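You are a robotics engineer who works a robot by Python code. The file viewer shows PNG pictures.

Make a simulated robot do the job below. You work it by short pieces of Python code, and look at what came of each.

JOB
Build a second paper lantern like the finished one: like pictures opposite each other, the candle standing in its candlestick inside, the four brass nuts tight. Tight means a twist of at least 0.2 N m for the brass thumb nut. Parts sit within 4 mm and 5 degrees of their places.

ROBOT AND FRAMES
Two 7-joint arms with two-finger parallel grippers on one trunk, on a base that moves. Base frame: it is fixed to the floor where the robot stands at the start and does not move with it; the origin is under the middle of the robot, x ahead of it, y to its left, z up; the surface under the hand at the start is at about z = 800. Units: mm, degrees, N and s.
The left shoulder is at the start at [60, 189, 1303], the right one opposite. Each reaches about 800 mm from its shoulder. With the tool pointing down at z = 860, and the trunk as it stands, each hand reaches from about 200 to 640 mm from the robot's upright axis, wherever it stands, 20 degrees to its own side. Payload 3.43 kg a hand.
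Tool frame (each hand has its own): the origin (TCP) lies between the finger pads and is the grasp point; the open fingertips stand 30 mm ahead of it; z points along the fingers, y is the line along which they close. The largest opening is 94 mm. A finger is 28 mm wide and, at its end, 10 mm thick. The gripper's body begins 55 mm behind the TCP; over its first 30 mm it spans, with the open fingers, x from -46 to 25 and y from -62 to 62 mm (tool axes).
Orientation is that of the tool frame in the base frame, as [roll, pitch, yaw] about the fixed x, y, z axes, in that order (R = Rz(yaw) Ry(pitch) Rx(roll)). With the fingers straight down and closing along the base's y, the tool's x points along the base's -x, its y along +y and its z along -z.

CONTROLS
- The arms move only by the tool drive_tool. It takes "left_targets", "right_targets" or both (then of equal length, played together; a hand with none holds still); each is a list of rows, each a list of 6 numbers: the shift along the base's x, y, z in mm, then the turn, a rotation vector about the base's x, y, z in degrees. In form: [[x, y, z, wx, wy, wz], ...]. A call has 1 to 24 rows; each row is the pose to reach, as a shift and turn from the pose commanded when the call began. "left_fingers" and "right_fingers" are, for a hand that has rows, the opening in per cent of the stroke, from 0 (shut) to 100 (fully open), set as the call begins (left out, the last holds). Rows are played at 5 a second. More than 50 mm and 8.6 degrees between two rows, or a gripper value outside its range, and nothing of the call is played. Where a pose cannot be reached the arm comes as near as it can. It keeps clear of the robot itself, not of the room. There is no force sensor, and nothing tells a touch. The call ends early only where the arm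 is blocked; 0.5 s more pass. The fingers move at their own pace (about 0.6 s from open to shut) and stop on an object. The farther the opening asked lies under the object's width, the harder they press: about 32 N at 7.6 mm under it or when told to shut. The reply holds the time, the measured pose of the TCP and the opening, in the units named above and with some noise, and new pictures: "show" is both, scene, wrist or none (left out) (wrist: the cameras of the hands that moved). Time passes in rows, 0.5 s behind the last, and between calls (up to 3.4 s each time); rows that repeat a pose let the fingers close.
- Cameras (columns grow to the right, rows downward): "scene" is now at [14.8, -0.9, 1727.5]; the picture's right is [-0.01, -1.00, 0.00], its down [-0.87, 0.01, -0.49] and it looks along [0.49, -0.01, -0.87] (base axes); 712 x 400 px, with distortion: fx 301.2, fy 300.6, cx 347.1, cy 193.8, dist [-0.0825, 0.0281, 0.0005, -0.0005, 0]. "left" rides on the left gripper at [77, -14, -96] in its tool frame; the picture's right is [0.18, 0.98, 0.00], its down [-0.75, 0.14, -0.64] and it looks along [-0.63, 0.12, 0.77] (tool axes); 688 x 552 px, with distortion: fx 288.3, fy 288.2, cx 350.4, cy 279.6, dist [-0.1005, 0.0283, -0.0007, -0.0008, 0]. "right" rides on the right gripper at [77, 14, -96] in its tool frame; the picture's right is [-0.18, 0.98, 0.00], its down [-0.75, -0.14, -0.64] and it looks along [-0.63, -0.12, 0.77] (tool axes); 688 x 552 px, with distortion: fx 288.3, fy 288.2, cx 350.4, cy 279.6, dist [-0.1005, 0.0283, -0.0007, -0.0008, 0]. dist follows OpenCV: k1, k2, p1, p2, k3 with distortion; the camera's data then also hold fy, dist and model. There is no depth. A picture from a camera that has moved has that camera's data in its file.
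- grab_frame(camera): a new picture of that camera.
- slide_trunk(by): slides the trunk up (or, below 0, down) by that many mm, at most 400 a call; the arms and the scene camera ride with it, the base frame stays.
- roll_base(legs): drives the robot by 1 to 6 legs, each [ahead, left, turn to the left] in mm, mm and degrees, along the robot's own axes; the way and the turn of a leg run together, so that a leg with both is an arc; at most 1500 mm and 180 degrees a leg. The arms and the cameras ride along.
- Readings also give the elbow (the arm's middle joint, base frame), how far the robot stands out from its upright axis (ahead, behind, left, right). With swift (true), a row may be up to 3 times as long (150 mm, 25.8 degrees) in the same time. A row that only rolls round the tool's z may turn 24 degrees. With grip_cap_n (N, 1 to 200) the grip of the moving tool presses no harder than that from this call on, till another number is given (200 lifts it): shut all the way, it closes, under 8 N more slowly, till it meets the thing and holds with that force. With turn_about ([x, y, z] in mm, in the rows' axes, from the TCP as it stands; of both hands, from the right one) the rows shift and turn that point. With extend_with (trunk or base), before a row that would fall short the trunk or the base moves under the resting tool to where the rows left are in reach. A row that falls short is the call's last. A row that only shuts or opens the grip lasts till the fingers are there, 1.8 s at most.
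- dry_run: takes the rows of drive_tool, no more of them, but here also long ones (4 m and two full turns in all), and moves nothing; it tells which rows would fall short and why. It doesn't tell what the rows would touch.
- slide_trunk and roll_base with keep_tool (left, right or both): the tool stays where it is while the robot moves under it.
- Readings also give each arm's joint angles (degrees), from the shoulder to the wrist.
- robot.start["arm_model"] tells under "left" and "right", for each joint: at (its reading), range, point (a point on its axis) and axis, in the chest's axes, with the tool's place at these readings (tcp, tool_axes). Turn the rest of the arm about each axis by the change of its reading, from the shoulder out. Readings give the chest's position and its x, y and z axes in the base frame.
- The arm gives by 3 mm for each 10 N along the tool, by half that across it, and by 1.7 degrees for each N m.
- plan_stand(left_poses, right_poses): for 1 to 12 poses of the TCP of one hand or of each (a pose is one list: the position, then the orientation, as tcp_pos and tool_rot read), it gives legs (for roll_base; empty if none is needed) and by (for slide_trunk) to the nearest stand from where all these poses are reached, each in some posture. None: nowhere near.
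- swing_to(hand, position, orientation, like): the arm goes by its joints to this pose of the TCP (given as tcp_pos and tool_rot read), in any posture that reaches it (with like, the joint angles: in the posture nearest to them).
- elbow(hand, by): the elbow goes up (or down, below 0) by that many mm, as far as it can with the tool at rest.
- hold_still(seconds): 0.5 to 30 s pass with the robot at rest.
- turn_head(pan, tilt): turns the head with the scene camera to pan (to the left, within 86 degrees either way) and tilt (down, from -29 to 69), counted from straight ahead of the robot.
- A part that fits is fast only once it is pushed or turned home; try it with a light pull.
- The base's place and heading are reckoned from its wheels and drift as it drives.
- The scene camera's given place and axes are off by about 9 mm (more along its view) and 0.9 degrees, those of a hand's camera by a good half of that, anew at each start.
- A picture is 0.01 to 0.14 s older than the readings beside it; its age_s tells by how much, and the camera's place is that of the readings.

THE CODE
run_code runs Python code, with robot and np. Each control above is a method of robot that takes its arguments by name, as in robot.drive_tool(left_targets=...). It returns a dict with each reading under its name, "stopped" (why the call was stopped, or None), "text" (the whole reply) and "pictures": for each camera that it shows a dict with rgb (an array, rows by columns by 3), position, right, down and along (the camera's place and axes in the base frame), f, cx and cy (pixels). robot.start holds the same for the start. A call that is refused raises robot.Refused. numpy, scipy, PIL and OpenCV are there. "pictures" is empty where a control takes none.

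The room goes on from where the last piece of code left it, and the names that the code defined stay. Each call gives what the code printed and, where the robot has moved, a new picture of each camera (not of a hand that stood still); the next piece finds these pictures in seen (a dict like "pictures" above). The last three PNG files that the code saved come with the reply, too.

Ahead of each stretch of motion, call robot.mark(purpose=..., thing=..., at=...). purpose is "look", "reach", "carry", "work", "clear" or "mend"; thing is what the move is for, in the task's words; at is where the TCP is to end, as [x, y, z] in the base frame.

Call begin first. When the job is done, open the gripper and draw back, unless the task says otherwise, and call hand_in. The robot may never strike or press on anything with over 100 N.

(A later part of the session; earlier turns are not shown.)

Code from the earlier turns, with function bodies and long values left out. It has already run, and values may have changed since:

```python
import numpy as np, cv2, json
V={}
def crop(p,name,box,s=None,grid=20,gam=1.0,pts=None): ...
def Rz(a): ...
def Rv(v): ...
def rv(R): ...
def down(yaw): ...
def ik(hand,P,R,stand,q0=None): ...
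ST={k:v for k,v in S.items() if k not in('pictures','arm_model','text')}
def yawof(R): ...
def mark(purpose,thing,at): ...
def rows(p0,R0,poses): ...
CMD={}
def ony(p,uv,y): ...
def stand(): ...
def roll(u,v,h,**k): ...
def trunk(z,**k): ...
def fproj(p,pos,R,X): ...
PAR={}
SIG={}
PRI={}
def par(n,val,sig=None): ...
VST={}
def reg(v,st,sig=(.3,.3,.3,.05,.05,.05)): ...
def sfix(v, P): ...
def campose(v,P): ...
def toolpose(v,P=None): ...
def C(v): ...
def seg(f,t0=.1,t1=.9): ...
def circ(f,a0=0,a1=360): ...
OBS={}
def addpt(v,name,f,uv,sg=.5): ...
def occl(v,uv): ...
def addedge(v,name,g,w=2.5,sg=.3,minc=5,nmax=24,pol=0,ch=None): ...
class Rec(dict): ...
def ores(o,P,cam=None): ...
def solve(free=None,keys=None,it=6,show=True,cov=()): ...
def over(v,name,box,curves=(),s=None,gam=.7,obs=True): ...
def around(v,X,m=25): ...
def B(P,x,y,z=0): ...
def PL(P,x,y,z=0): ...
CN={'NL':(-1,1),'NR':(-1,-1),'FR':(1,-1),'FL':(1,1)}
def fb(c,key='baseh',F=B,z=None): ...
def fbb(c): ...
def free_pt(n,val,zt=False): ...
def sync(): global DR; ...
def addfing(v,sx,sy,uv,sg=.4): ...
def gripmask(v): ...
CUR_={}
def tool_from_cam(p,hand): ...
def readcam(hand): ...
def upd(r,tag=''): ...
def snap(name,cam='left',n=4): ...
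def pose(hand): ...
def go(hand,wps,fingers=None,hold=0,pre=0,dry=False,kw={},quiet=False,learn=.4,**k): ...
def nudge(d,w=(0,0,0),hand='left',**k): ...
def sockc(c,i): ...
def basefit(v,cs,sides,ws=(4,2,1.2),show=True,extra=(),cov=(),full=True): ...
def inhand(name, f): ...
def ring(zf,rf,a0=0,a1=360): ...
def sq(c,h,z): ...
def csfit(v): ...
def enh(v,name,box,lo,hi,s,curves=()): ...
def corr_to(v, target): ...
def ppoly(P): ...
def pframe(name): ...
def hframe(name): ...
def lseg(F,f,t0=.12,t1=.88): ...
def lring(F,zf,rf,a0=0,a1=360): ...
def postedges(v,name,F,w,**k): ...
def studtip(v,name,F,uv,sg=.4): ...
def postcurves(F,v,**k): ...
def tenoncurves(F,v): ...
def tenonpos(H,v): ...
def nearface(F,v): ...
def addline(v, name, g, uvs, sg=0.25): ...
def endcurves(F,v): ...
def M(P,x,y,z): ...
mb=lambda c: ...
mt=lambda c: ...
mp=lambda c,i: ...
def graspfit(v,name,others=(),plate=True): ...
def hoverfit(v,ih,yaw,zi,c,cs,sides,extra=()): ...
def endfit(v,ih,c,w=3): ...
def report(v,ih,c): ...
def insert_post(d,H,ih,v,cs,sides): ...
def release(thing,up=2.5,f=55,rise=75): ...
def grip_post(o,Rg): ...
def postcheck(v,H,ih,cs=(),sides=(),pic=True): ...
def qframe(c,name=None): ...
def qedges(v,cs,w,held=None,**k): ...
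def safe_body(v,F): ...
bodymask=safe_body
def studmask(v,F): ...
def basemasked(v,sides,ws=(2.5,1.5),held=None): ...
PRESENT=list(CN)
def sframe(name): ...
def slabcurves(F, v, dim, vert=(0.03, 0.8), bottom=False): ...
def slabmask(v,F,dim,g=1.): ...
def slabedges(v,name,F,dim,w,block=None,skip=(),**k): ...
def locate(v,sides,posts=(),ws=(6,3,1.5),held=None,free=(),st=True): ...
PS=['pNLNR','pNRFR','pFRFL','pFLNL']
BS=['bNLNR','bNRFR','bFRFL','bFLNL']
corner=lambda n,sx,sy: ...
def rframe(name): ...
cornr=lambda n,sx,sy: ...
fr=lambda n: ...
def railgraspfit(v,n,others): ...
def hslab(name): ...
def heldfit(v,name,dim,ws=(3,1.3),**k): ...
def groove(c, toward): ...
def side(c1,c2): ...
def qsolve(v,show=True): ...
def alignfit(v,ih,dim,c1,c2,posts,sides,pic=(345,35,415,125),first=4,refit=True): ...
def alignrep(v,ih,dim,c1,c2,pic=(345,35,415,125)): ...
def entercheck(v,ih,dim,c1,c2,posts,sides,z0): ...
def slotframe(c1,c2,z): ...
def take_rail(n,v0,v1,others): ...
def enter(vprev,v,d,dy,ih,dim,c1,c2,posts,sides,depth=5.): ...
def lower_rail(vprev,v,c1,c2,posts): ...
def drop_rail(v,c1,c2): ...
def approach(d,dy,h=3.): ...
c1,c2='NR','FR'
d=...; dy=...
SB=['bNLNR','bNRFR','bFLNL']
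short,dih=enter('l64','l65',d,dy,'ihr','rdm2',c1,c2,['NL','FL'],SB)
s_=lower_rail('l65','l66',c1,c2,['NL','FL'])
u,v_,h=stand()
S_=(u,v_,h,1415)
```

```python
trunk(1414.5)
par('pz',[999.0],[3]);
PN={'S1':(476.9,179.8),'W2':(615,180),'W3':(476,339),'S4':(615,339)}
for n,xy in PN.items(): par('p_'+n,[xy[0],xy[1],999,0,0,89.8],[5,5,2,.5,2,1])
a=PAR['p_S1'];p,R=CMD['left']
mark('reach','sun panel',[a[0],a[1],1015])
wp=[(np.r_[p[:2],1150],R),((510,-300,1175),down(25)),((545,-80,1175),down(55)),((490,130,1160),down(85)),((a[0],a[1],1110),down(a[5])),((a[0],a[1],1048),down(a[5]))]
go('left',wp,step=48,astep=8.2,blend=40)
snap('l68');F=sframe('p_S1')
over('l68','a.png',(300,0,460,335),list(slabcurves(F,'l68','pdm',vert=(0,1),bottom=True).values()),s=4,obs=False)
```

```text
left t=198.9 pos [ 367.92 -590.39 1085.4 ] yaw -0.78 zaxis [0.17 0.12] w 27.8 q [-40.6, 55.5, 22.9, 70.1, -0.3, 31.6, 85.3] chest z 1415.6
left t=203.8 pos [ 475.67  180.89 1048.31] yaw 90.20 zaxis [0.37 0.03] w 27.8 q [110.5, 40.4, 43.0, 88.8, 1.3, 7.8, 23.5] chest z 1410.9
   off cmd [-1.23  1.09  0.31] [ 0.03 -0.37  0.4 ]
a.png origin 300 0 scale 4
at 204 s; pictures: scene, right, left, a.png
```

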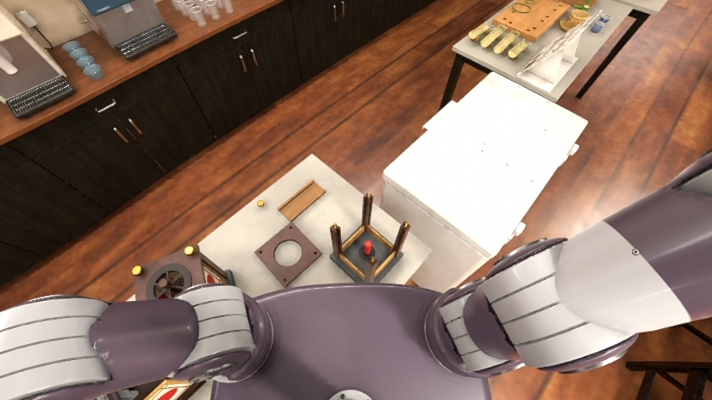

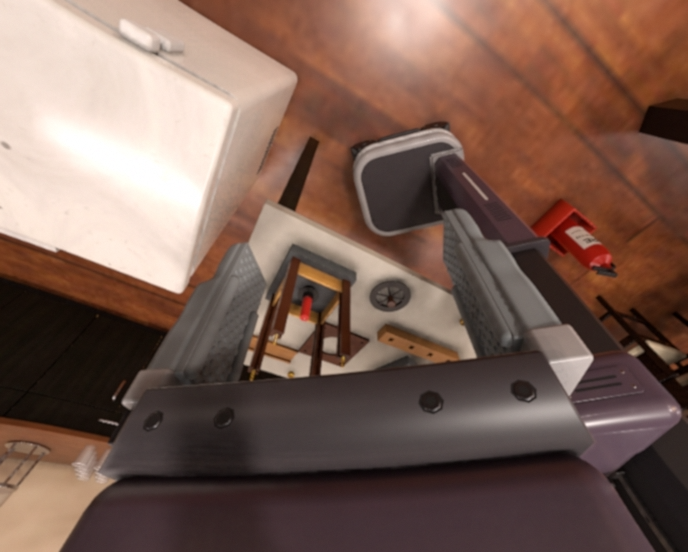

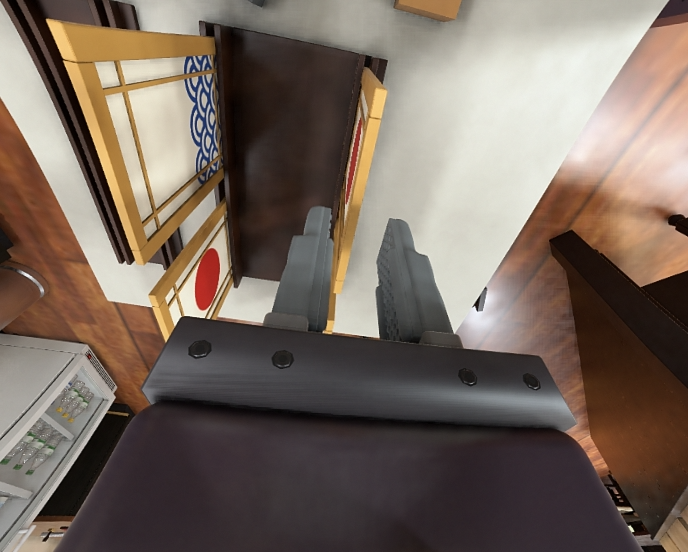

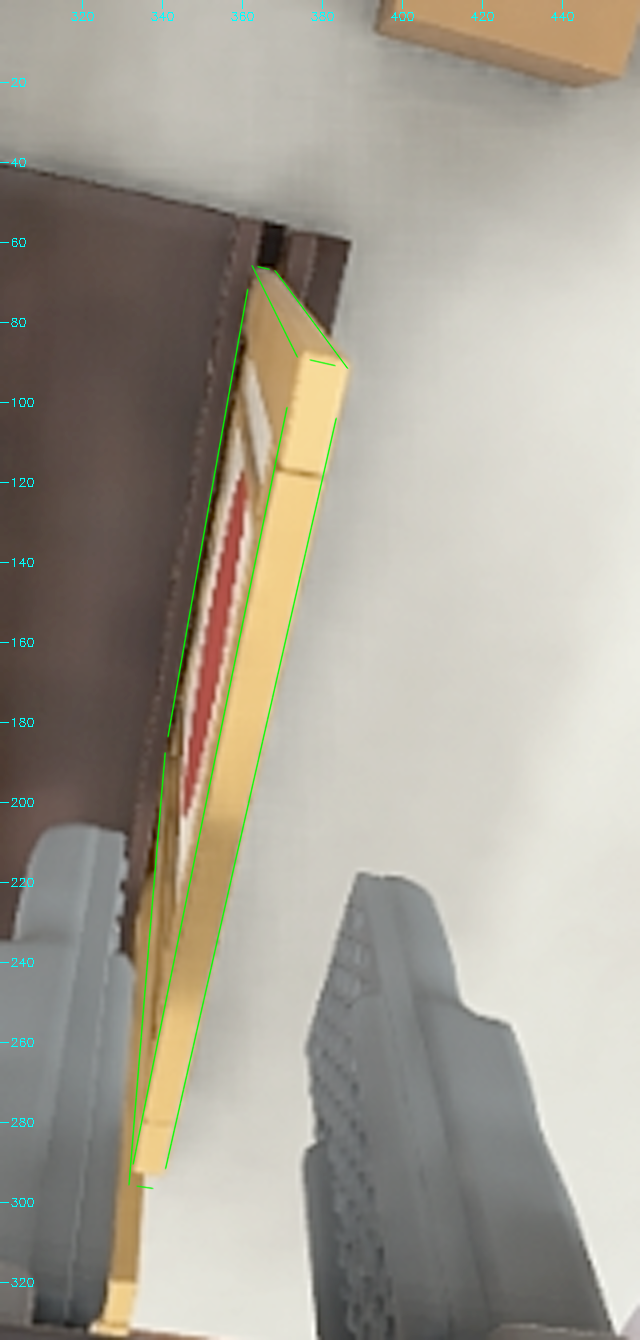

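```python
print(PAR['pdm'],SIG['pdm'])
par('pdm',[65,2.9,193],[1.5,.3,2])
for n in ['S1','W2','S4','W3']: 
    F=sframe('p_'+n)
cs=[]
for n in ['S1','W2','S4']: cs+=list(slabcurves(sframe('p_'+n),'l68','pdm',vert=(0,1),bottom=True).values())
over('l68','a.png',(30,0,400,345),cs,s=3,obs=False)
cs=list(slabcurves(sframe('p_W2'),'l60','pdm',vert=(0,1),bottom=True).values())
over('l60','b.png',(440,80,688,552),cs,s=2,obs=False)
print([(v,toolpose(v)[0].round(0).tolist(),round(yawof(toolpose(v)[1]))) for v in V if v[0]=='l' and int(v[1:].rstrip('b'))>32])
```

```text
[ 65.    2.9 193. ] [2.  0.5 3. ]
a.png origin 30 0 scale 3
b.png origin 440 80 scale 2
[('l33', [468.0, -422.0, 1186.0], -70), ('l34', [563.0, -180.0, 1187.0], -70), ('l35', [654.0, -28.0, 1185.0], -10), ('l36', [787.0, 341.0, 925.0], 90), ('l37', [785.0, 340.0, 861.0], 90), ('l38', [634.0, -13.0, 1199.0], 85), ('l39', [370.0, -448.0, 1147.0], 0), ('l40', [369.0, -450.0, 1125.0], 0), ('l41', [370.0, -449.0, 1124.0], 0), ('l42', [369.0, -448.0, 1118.0], 0), ('l43', [370.0, -449.0, 1023.0], 0), ('l44', [370.0, -449.0, 1024.0], 0), ('l45', [718.0, 342.0, 890.0], 89), ('l46', [714.0, 340.0, 861.0], 90), ('l47', [300.0, -519.0, 1150.0], -90), ('l48', [300.0, -517.0, 1128.0], -90), ('l49', [299.0, -518.0, 1127.0], -91), ('l50', [300.0, -518.0, 1119.0], -90), ('l51', [301.0, -519.0, 1023.0], -90), ('l52', [301.0, -519.0, 1024.0], -90), ('l53', [787.0, 179.0, 891.0], 90), ('l54', [786.0, 182.0, 860.0], 90), ('l55', [439.0, -518.0, 1151.0], -90), ('l56', [441.0, -521.0, 1126.0], -90), ('l57', [440.0, -521.0, 1117.0], -90), ('l58', [441.0, -522.0, 1023.0], -90), ('l59', [441.0, -522.0, 1023.0], -90), ('l60', [715.0, 182.0, 890.0], 90), ('l61', [718.0, 181.0, 862.0], 90), ('l62', [371.0, -580.0, 1173.0], 0), ('l63', [370.0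, -587.0, 1150.0], 0), ('l64', [370.0, -588.0, 1127.0], -1), ('l65', [370.0, -590.0, 1119.0], -1), ('l66', [370.0, -589.0, 1022.0], -1), ('l67', [369.0, -590.0, 1023.0], -1), ('l68', [476.0, 181.0, 1048.0], 90)]
at 204 s; pictures: a.png, b.png
```

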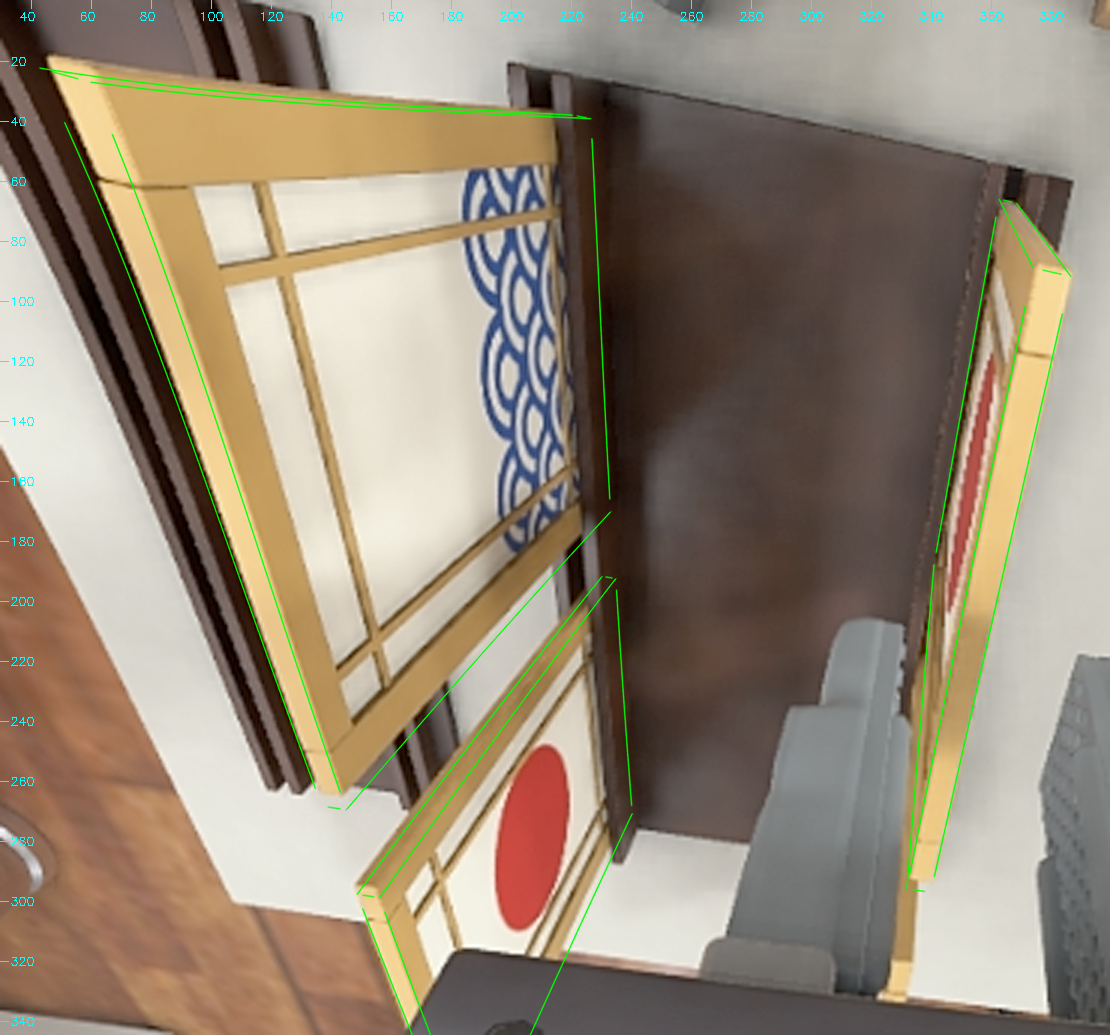

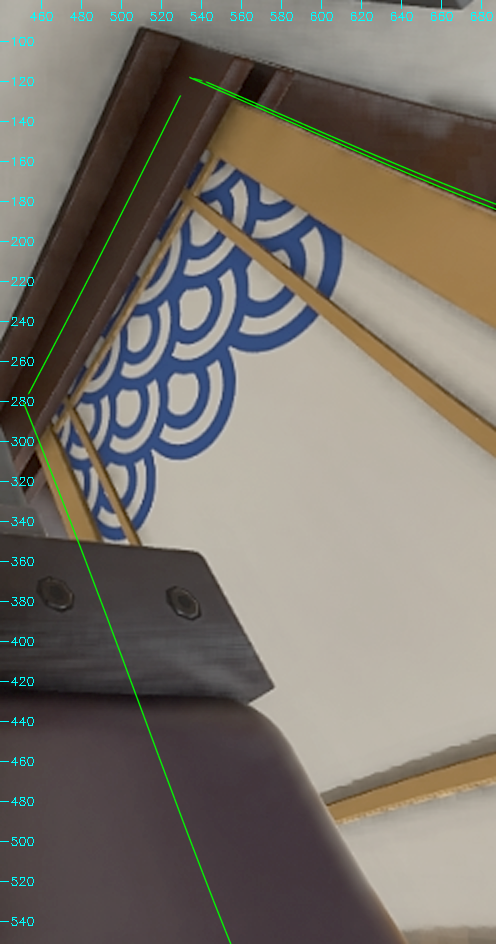

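```python
def pframe_(name):
    def F(P,v=None):
        a=P[name];return np.r_[a[:2],P['pz'][0]],Rv([0,a[3],0])@Rz(a[2])
    return F
par('pz',[996.5],[3])
for n,xy in {'S1':(476.3,179.5),'W2':(615,177.5),'W3':(476,339),'S4':(615,339)}.items(): par('p_'+n,[xy[0],xy[1],89.8,0],[4,4,.7,1.5])
PF={n:pframe_('p_'+n) for n in PN}
def panfit(vs,ws=(5,3,1.5),free=()):
    for w in ws:
        out={}
        for v,ns in vs.items():
            out[v]=[]
            for n in ns: out[v]+=slabedges(v,'p_'+n,PF[n],'pdm',w,vert=(.05,.8),skip=SK.get((v,n),()))
        solve(free=lambda q:q[:2]=='p_' or q in('pz','pdm') or q in['v_'+v for v in free],keys=lambda k:k[1][:2]=='p_' or k[0] in free,show=w==ws[-1],cov=['pz','pdm']+['p_'+n for n in PN] if w==ws[-1] else [])
    return out
print({k:list(slabcurves(PF[k],'l68','pdm',vert=(0,1)).keys()) for k in PN})
SK={}
out=panfit({'l68':['S1','W2','S4'],'l60':['W2'],'l53':['W2'],'l45':['S4'],'l36':['S4']})
over('l68','a.png',(30,0,400,345),out['l68'],s=3)
over('l53','b.png',(440,80,688,552),out['l53'],s=2)
over('l36','c.png',(440,80,688,552),out['l36'],s=2)
```

```text
{'S1': ['t0', 'v0', 't1', 'v1', 't2', 't3', 'v3'], 'W2': ['t0', 'v0', 't1', 't2', 'v2', 't3', 'v3'], 'W3': ['t0', 'v0', 't1', 'v1', 't2', 't3', 'v3'], 'S4': ['t0', 'v0', 't1', 't2', 'v2', 't3', 'v3']}
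l68 190 mad 0.31 [0. 0. 0. 0. 0. 0.] [('p_S1:v1', -0.5), ('p_S1:v3', 0.7), ('p_W2:t3', -0.7)]
l53 17 mad 0.59 [ 0.44  0.09  1.34  0.01 -0.   -0.03] []
l45 9 mad 0.09 [-0.39  0.48  0.3   0.    0.   -0.02] [('p_S4:v0', -1.6)]
l36 32 mad 0.38 [-0.38  1.19  0.79  0.01  0.02 -0.03] [('p_S4:v3', 1.1)]
pz [996.31] +- [0.06]
pdm [ 65.15   2.8  192.98] +- [0.05 0.03 2.  ]
p_S1 [476.26 179.56  89.99   2.14] +- [0.06 0.08 0.07 0.06]
p_W2 [616.37 178.79  89.49  -0.57] +- [0.07 0.05 0.08 0.11]
p_S4 [617.62 340.69  90.2   -0.34] +- [0.17 0.06 0.08 0.11]
a.png origin 30 0 scale 3
b.png origin 440 80 scale 2
c.png origin 440 80 scale 2
at 204 s; pictures: a.png, b.png, c.png
```

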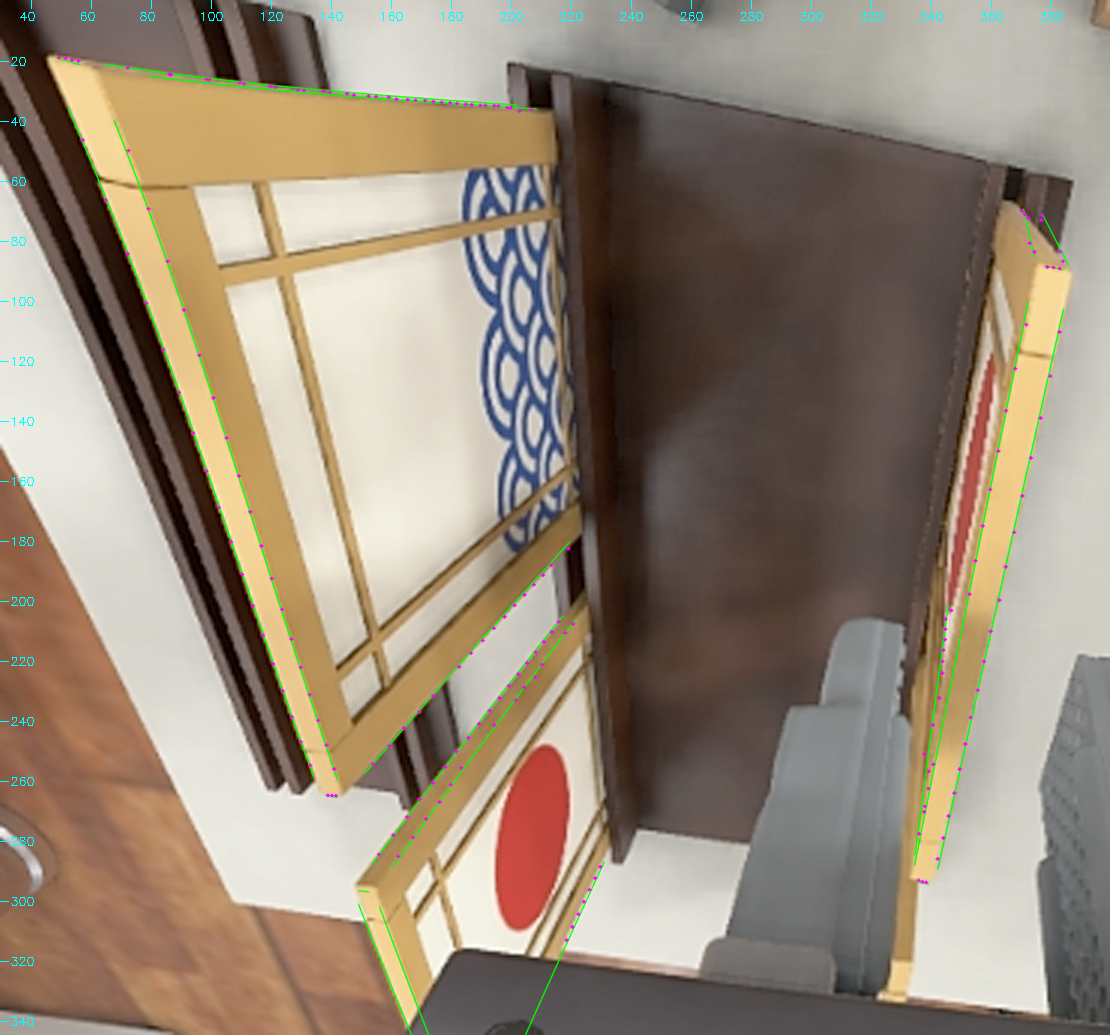

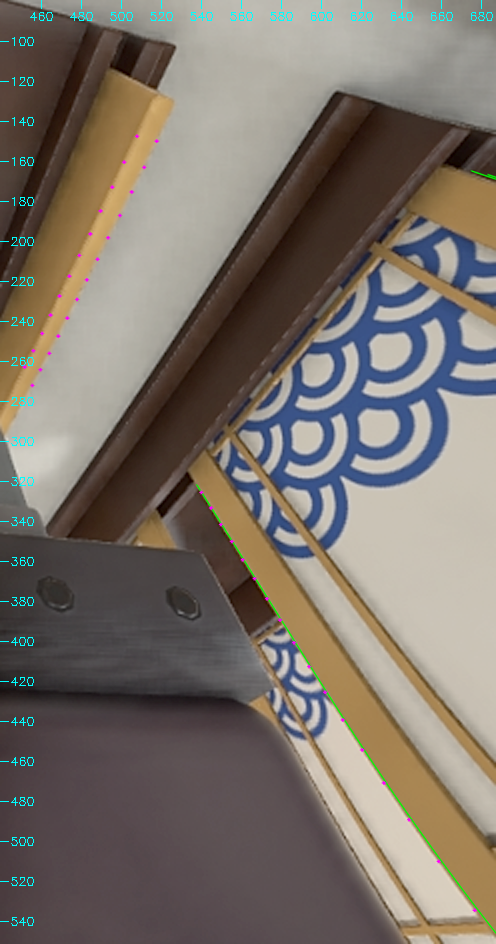

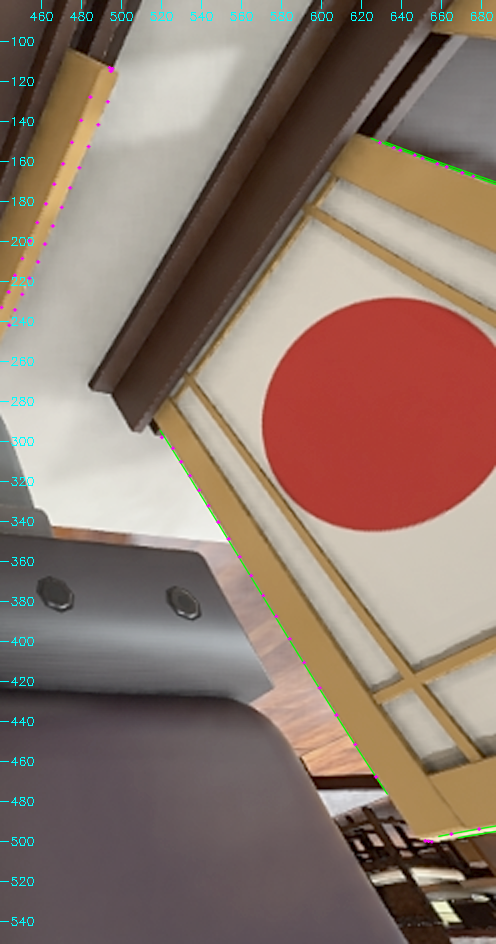

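```python
PAR['pdm'][2]=PRI['pdm'][2]=191.3
PAR['p_S1'][3]=0;SK[('l68','S1')]=('v0','v3')
out=panfit({'l68':['S1']},ws=(2,1.2))
def pangraspfit(v,n,others=(),ws=(3,2,1.2)):
    snap(v)
    for w in ws:
        cs=slabedges(v,'p_'+n,PF[n],'pdm',w,vert=None)
        for m_ in others: cs+=slabedges(v,'p_'+m_,PF[m_],'pdm',min(w,2),vert=None)
        solve(free=lambda q:q=='v_'+v,keys=lambda k:k[0]==v,show=w<2)
    p,R=toolpose(v);o,Rr=PF[n](PAR);print('tool',p,'panel in tool',R.T@(o-p),'yaw',yawof(R),'tilt',np.degrees(R[:2,2]))
    over(v,'a.png',(300,0,460,335),list(slabcurves(PF[n],v,'pdm',vert=(0,.85)).values()),s=4,obs=False);return R.T@(o-p),R
def pandown(n,v0,v1,others=(),flip=0):
    a=PAR['p_'+n];p,R=toolpose(v0);pc,Rc_=CMD['left']
    go('left',[(corr_to(v0,[a[0],a[1],PAR['pz'][0]+15.5]),down(a[2]-flip)@R.T@Rc_)],step=16,learn=0,quiet=True)
    return pangraspfit(v1,n,others)
o,Rg=pandown('S1','l68','l69',['W2'])
```

```text
l68 175 mad 0.24 [0. 0. 0. 0. 0. 0.] [('p_W2:t3', -0.7)]
l53 17 mad 0.57 [ 0.44  0.09  1.34  0.01 -0.   -0.03] []
l45 9 mad 0.08 [-0.39  0.48  0.3   0.    0.   -0.02] [('p_S4:v0', -1.6)]
l36 32 mad 0.40 [-0.38  1.19  0.79  0.01  0.02 -0.03] [('p_S4:v3', 1.1)]
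pz [996.32] +- [0.06]
pdm [ 65.14   2.86 191.4 ] +- [0.05 0.03 2.  ]
p_S1 [476.34 179.49  89.67  -0.16] +- [0.05 0.08 0.09 0.09]
p_W2 [616.37 178.78  89.48  -0.55] +- [0.07 0.05 0.08 0.11]
p_S4 [617.57 340.68  90.21  -0.38] +- [0.17 0.05 0.08 0.11]
l69 65 mad 0.11 [-0.16 -0.    1.28  0.04 -0.03 -0.02] []
tool [ 476.9   176.74 1012.16] panel in tool [-2.77  0.5  15.84] yaw 89.59476464934613 tilt [-0.3 -0.1]
a.png origin 300 0 scale 4
at 206 s; pictures: scene, left, a.png
```

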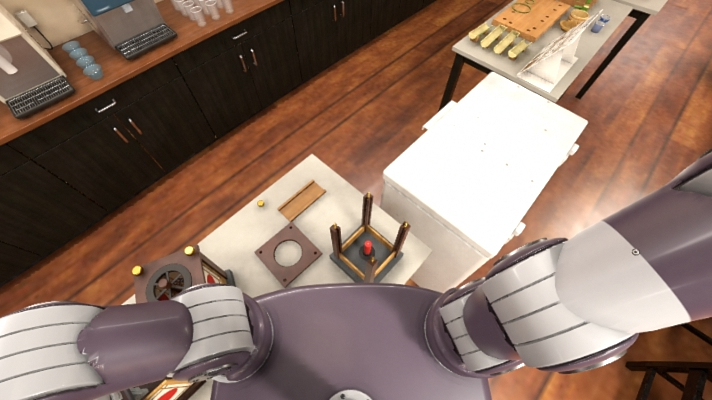

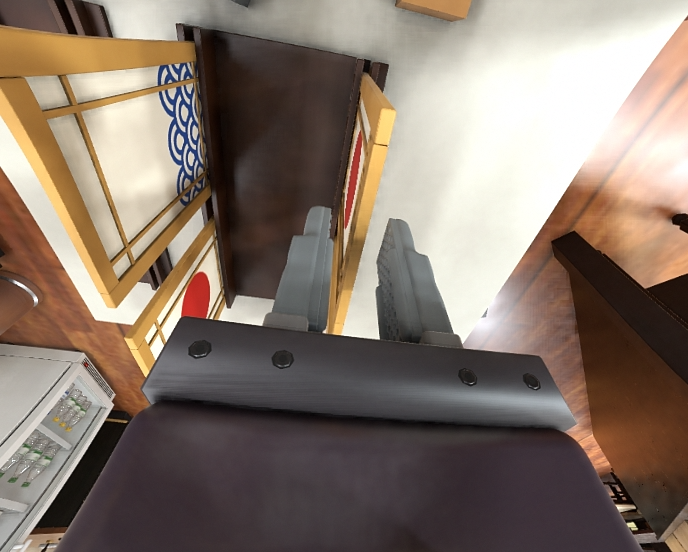

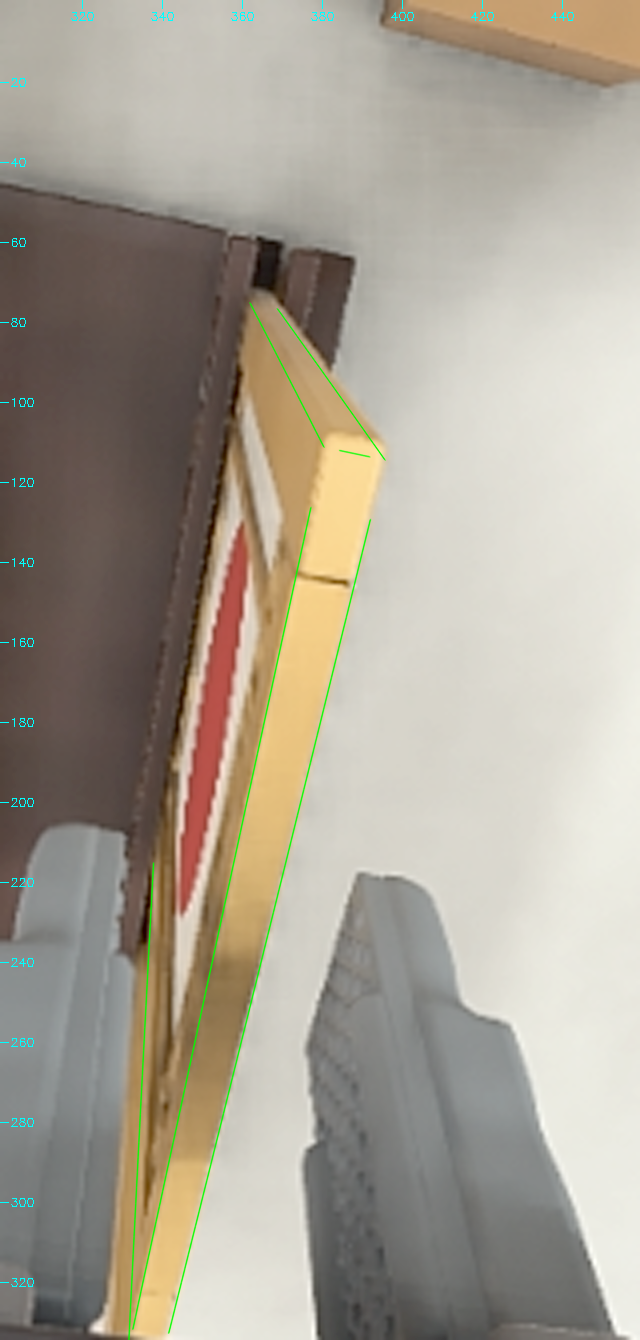

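```python
def pangrip(v,n,flip=0):
    for w in (6,2,1.2):
        slabedges(v,'p_'+n,PF[n],'pdm',w,vert=None,skip=('t0','t2','t3') if w==6 else ())
        solve(free=lambda q:q=='v_'+v,keys=lambda k:k[0]==v and k[1].startswith('p_'+n),show=False)
    p,R=toolpose(v);o=R.T@(PF[n](PAR)[0]-p);print('in tool',o)
    if abs(o[1])>1.5: nudge(R@[0,o[1],0],n=1,quiet=True)
    go('left',[],fingers=0,hold=1,kw=dict(grip_cap_n=32),learn=0,quiet=True);print('width',ST['left_width'])
    for k in[q for q in OBS if q[1].startswith('ihp')]: del OBS[k]
    par('ihp',[o[0],0.2,o[2],0,0,0],[1,.4,.3,.4,.4,.15]);return o
o=pangrip('l69','S1')
c1,c2='NR','FR'
m,yw,gap=side(c1,c2);tz=m[2]+28+o[2]+191.4;print(m,yw,gap,tz)
p,R=CMD['left']
mark('carry','sun panel',[m[0],m[1],1083])
wp=[(p+[0,0,120],R),((485,165,1320),down(88)),((550,-60,1338),down(58)),((500,-320,1335),down(22)),((m[0]+4,m[1]+20,1316),down(yw+2)),((m[0],m[1],tz),down(yw))]
if 4<ST['left_width']<6.5:
    go('left',wp,step=46,astep=8.2,blend=45)
    snap('l70')
    cur=list(slabcurves(hslab('ihp'),'l70','pdm',vert=(0,1),bottom=True).values())
    for c in CN: cur+=list(postcurves(qframe(c),'l70',vert=None).values())
    over('l70','a.png',(320,40,480,240),cur,s=6,obs=False);crop(V['l70'],'b.png',(320,40,480,240),6,gam=.7)
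```

```text
in tool [-2.77  0.35 14.8 ]
width 4.4
[ 369.97 -588.59 1067.07] -0.46429007097873126 131.90419230991617 1301.265148283
left t=213.1 pos [ 372.63 -590.75 1300.76] yaw -0.35 zaxis [ 0.01 -0.22] w 4.4 q [-40.2, 32.4, 14.4, 79.0, -0.1, 53.9, 85.1] chest z 1418.0
   off cmd [ 2.66 -2.16 -0.5 ] [-0.22 -0.01  0.11]
a.png origin 320 40 scale 6
b.png origin 320 40 scale 6
at 213 s; pictures: scene, left, a.png, b.png
```

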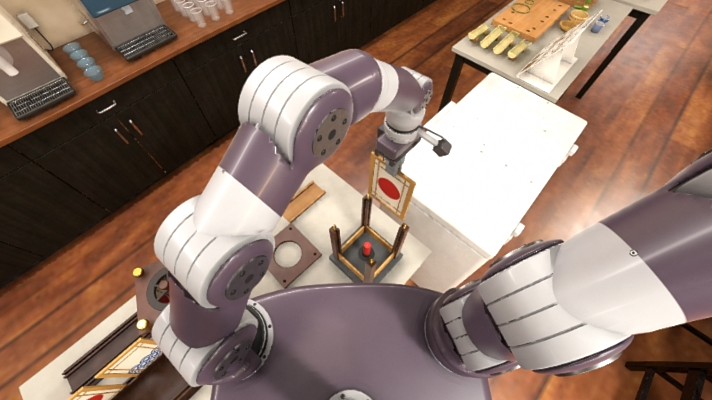

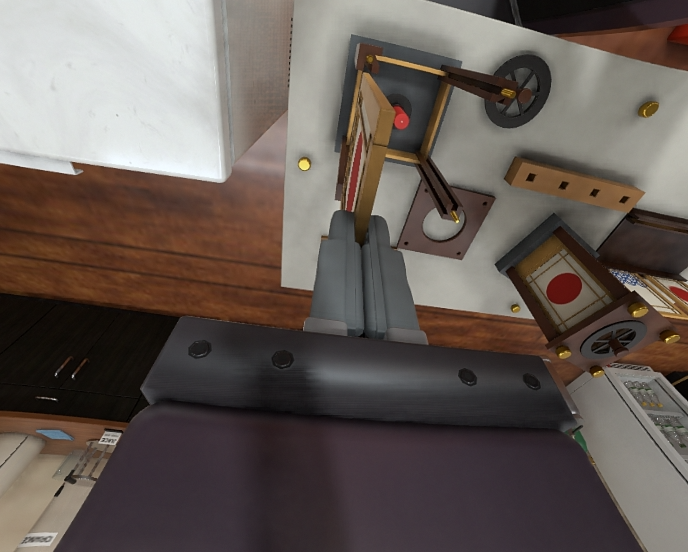

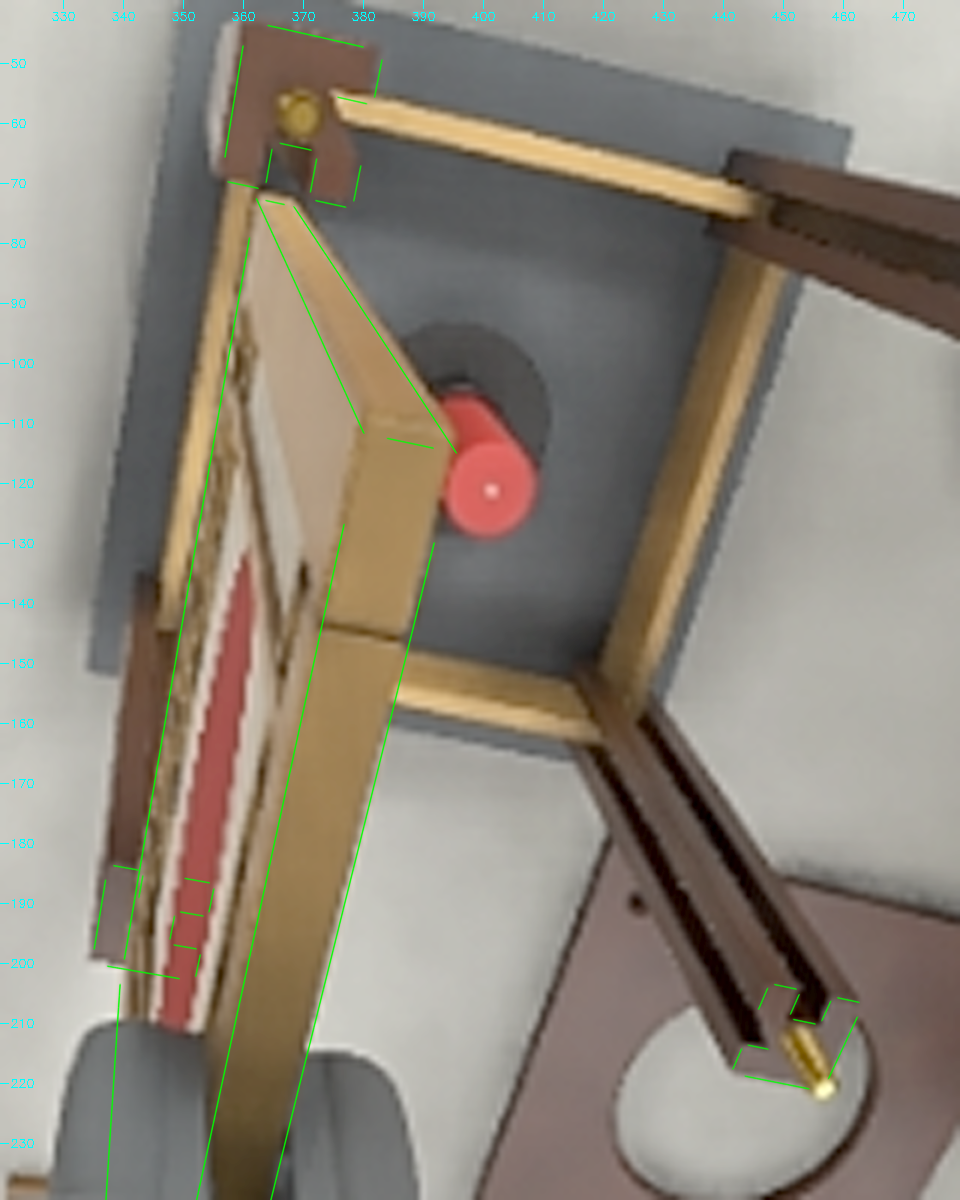

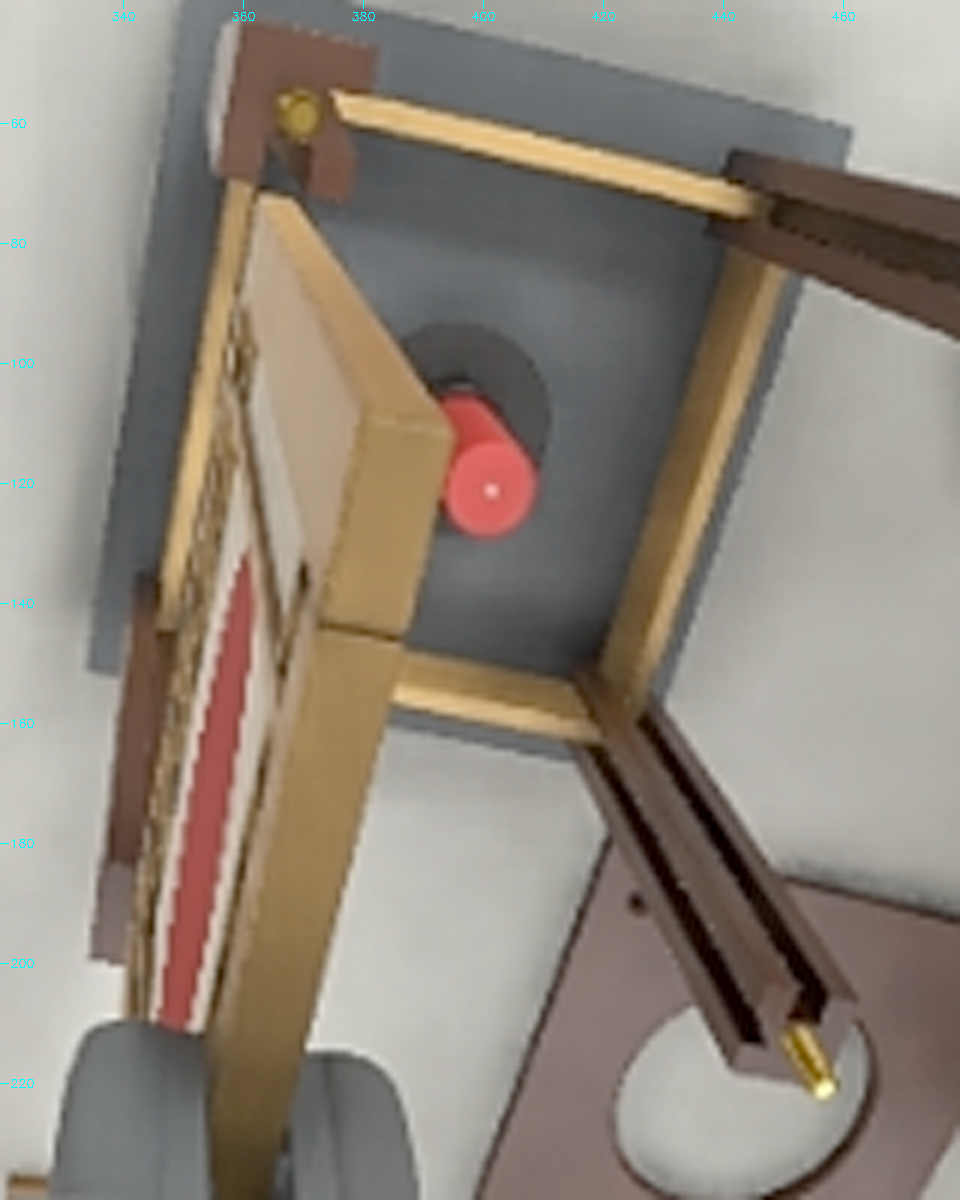

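```python
par('sdm',[65.2,2.9,231.4],[.1,.1,.1])
SL={('NL','FL'):40,('NL','NR'):40,('FL','FR'):40,('NR','FR'):40}
def sidemask(v):
    m=np.zeros(V[v]['rgb'].shape[:2],np.uint8)
    for (a,b),h in SL.items(): m|=slabmask(v,slotframe(a,b,h),'rdm2' if h==40 else 'sdm',.5)
    return m
def locate2(v,posts,ws,held=None,sides=BS+PS,st=False,show=True):
    keep=V[v]['mask'];fr={'v_'+v}|({'st_'+VST[v]} if st else set())
    for n,w in enumerate(ws):
        m=keep|sidemask(v)
        for c in PRESENT: m|=bodymask(v,qframe(c))|studmask(v,qframe(c))
        if held is not None: m|=held
        V[v]['mask']=m
        for k in sides: addedge(v,k,CUR_[k],w=w,minc=4)
        V[v]['mask']=keep;cur=qedges(v,posts,min(w,3),held=held,bottom=False)
        solve(free=lambda q:q in fr,keys=lambda k:k[0]==v,show=show and n==len(ws)-1)
    return cur+[CUR_[k] for k in sides]
def panheld(v,ws=(4,2,1.2),name='ihp'):
    return heldfit(v,name,'pdm',ws=ws,vert=(.03,.97),bottom=True,skip=('v2','t2','v3'))
print(list(slabcurves(hslab('ihp'),'l70','pdm',vert=(0,1),bottom=True).keys()))
PAR['ihp'][0]=PRI['ihp'][0]=-1.5
cs=panheld('l70',ws=(2,1.2))
held=slabmask('l70',hslab('ihp'),'pdm',1.0)
cur=locate2('l70',['NR','NL','FL','FR'],(3,2,1.3),held)
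qsolve('l70')
d,dy=alignrep('l70','ihp','pdm',c1,c2,(345,35,405,125))
over('l70','c.png',(320,20,540,270),cur+cs,s=5,obs=True)
```

```text
['t0', 't1', 'v1', 'b1', 't2', 'v2', 'b2', 't3', 'v3']
ihp [-1.69  0.09 14.8   0.04 -0.09 -0.09] [('ihp:t0', 5, -0.0), ('ihp:t1', 2, 0.0), ('ihp:v1', 18, -0.06), ('ihp:b1', 3, 0.05), ('ihp:b2', 17, -0.04)]
l70 471 mad 0.16 [ 0.12  0.9  -0.9  -0.05 -0.08 -0.01] [('pNLNR', -1.2)]
l70 471 mad 0.16 [-0.79 -0.84 -0.83 -0.06 -0.09 -0.06] [('pNLNR', -1.2)]
QNL [0.04 0.17 0.29 0.17 0.03 0.23] +- [0.05 0.05 0.06 0.05 0.05 0.05]
QNR [-0.09  1.01  0.27 -0.21 -0.07 -0.05] +- [0.05 0.06 0.06 0.05 0.08 0.06]
QFR [-0.29  0.09 -0.18 -0.5   0.21 -0.49] +- [0.08 0.07 0.08 0.06 0.06 0.07]
QFL [-0.42 -0.13  0.16 -0.15 -0.18 -0.88] +- [0.06 0.05 0.06 0.06 0.05 0.07]
near end: gap 6.11 lat -2.54 h 26.4 | far end: gap -4.36 lat -2.05 h 27.3 roll 0.39
a.png origin 345 35 scale 9
b.png origin 345 35 scale 9
d [ -5.31   2.34 -26.81] dyaw -0.22
c.png origin 320 20 scale 5
at 213 s; pictures: a.png, b.png, c.png
```

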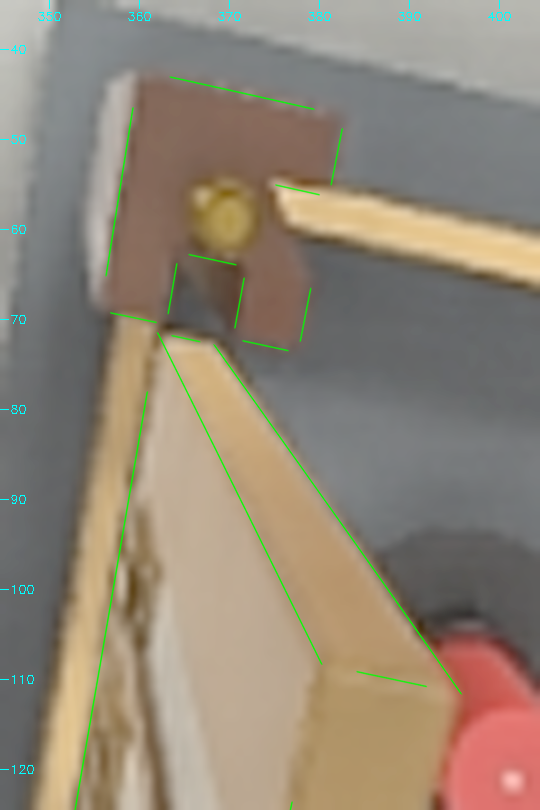

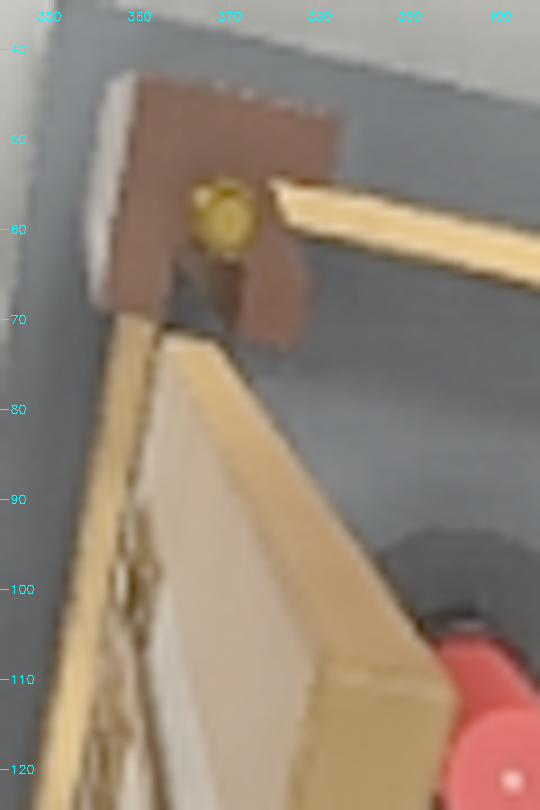

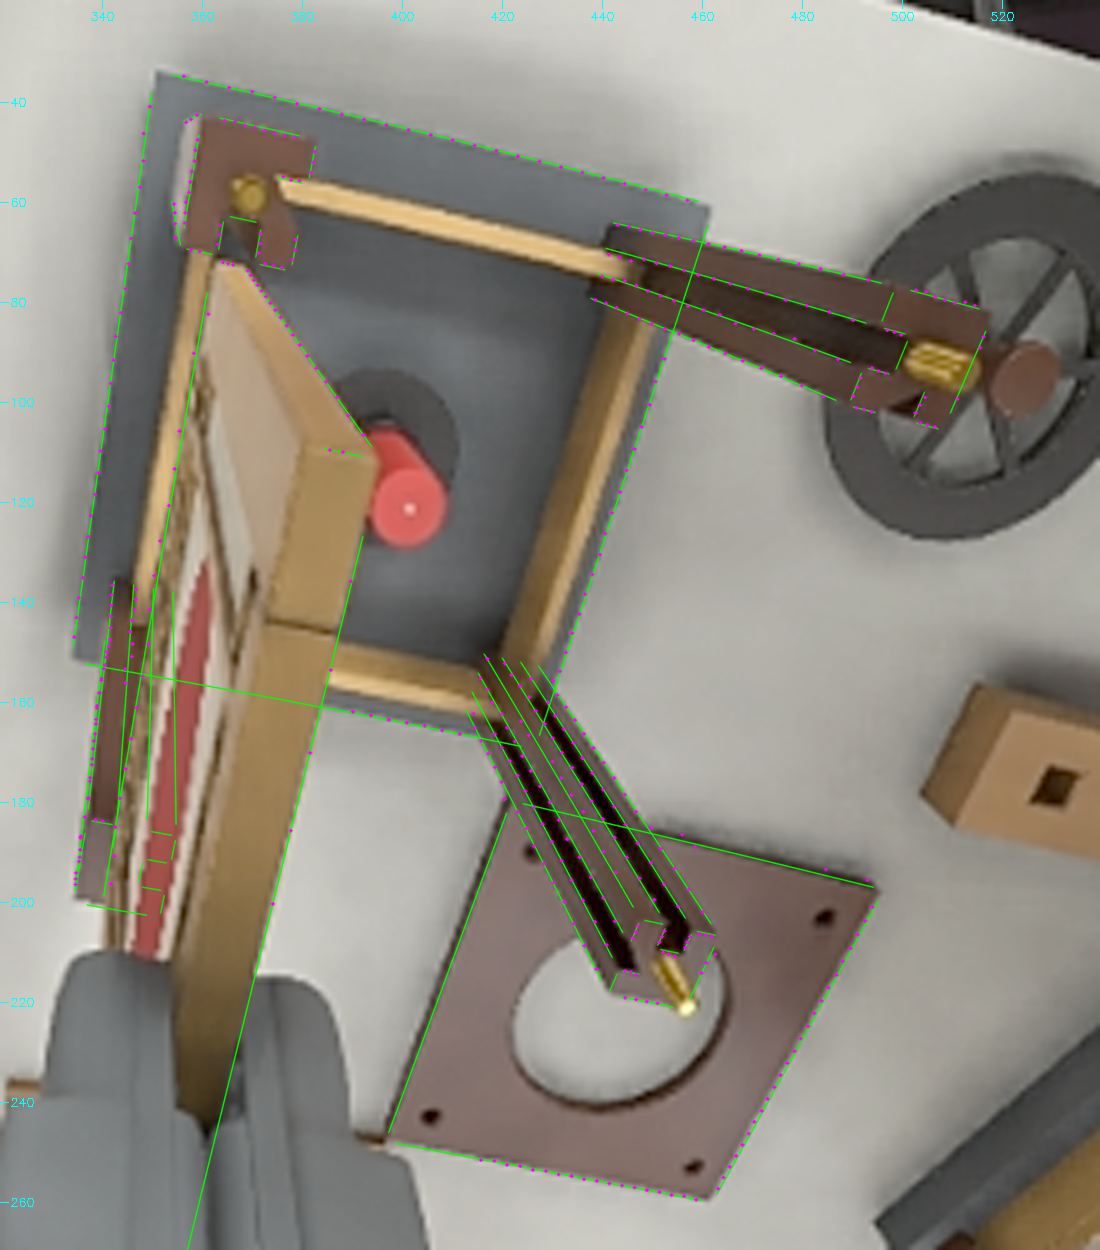

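```python
def slabdelta(v,ih,dim,c1,c2,h):
    p,R=toolpose(v);o,Rs=hslab(ih)(PAR,v);g1,g2=groove(c1,c2),groove(c2,c1)
    Rd=Rz(np.degrees(np.arctan2(*(g1-g2)[[1,0]])));od=(g1+g2)/2+[0,0,h+PAR[dim][2]]
    dR=Rd@Rs.T;return od+dR@(p-o)-p,rv(dR)
def glide(d,w,prof=((.8,.05),(1,.2),(1,.55),(1,.85),(1,1))):
    p,R=CMD['left']
    ps=[(p+[d[0]*f,d[1]*f,d[2]*g],Rv(w*f)@R) for f,g in prof]
    r_=robot.drive_tool(left_targets=rows(p,R,ps));upd(r_);CMD['left']=ps[-1];return r_
def panlook(v,c1,c2,posts=('NR','NL','FL','FR'),pic=(345,35,405,125),refit=False):
    snap(v)
    if refit: panheld(v,ws=(3,1.5,1.2))
    held=slabmask(v,hslab('ihp'),'pdm',1.0)
    cur=locate2(v,posts,(4,3,2,1.3),held)
    if refit: qsolve(v,show=False)
    return alignrep(v,'ihp','pdm',c1,c2,pic)
dd,w=slabdelta('l70','ihp','pdm',c1,c2,25);print(dd,w)
glide(dd,w,((.6,.6),(1,1)))
d,dy=panlook('l71',c1,c2,pic=None)
dd,w=slabdelta('l71','ihp','pdm',c1,c2,3);print(dd,w)
if np.abs(d[:2]).max()<3:
    glide(dd,w);d,dy=panlook('l72',c1,c2)
```

```text
[-4.59  0.95 -1.79] [ 0.39  0.2  -0.21]
l71 445 mad 0.15 [-0.41 -0.06  0.19 -0.05  0.02  0.05] [('pNLNR', -1.1), ('QNR:v11', 0.7), ('QFL:t3', 0.8)]
near end: gap -0.31 lat 0.81 h 26.0 | far end: gap 2.05 lat 1.21 h 26.2 roll -0.08
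d [  1.08  -1.02 -26.06] dyaw -0.17
[  0.69  -0.71 -23.06] [-0.08 -0.11 -0.17]
l72 439 mad 0.15 [ 0.84  0.04  0.65 -0.1  -0.04 -0.07] []
near end: gap 0.30 lat 2.04 h 3.9 | far end: gap 1.45 lat 1.32 h 4.0 roll -0.21
a.png origin 345 35 scale 9
b.png origin 345 35 scale 9
d [ 0.55 -1.68 -3.94] dyaw 0.32
at 216 s; pictures: scene, left, a.png, b.png
```

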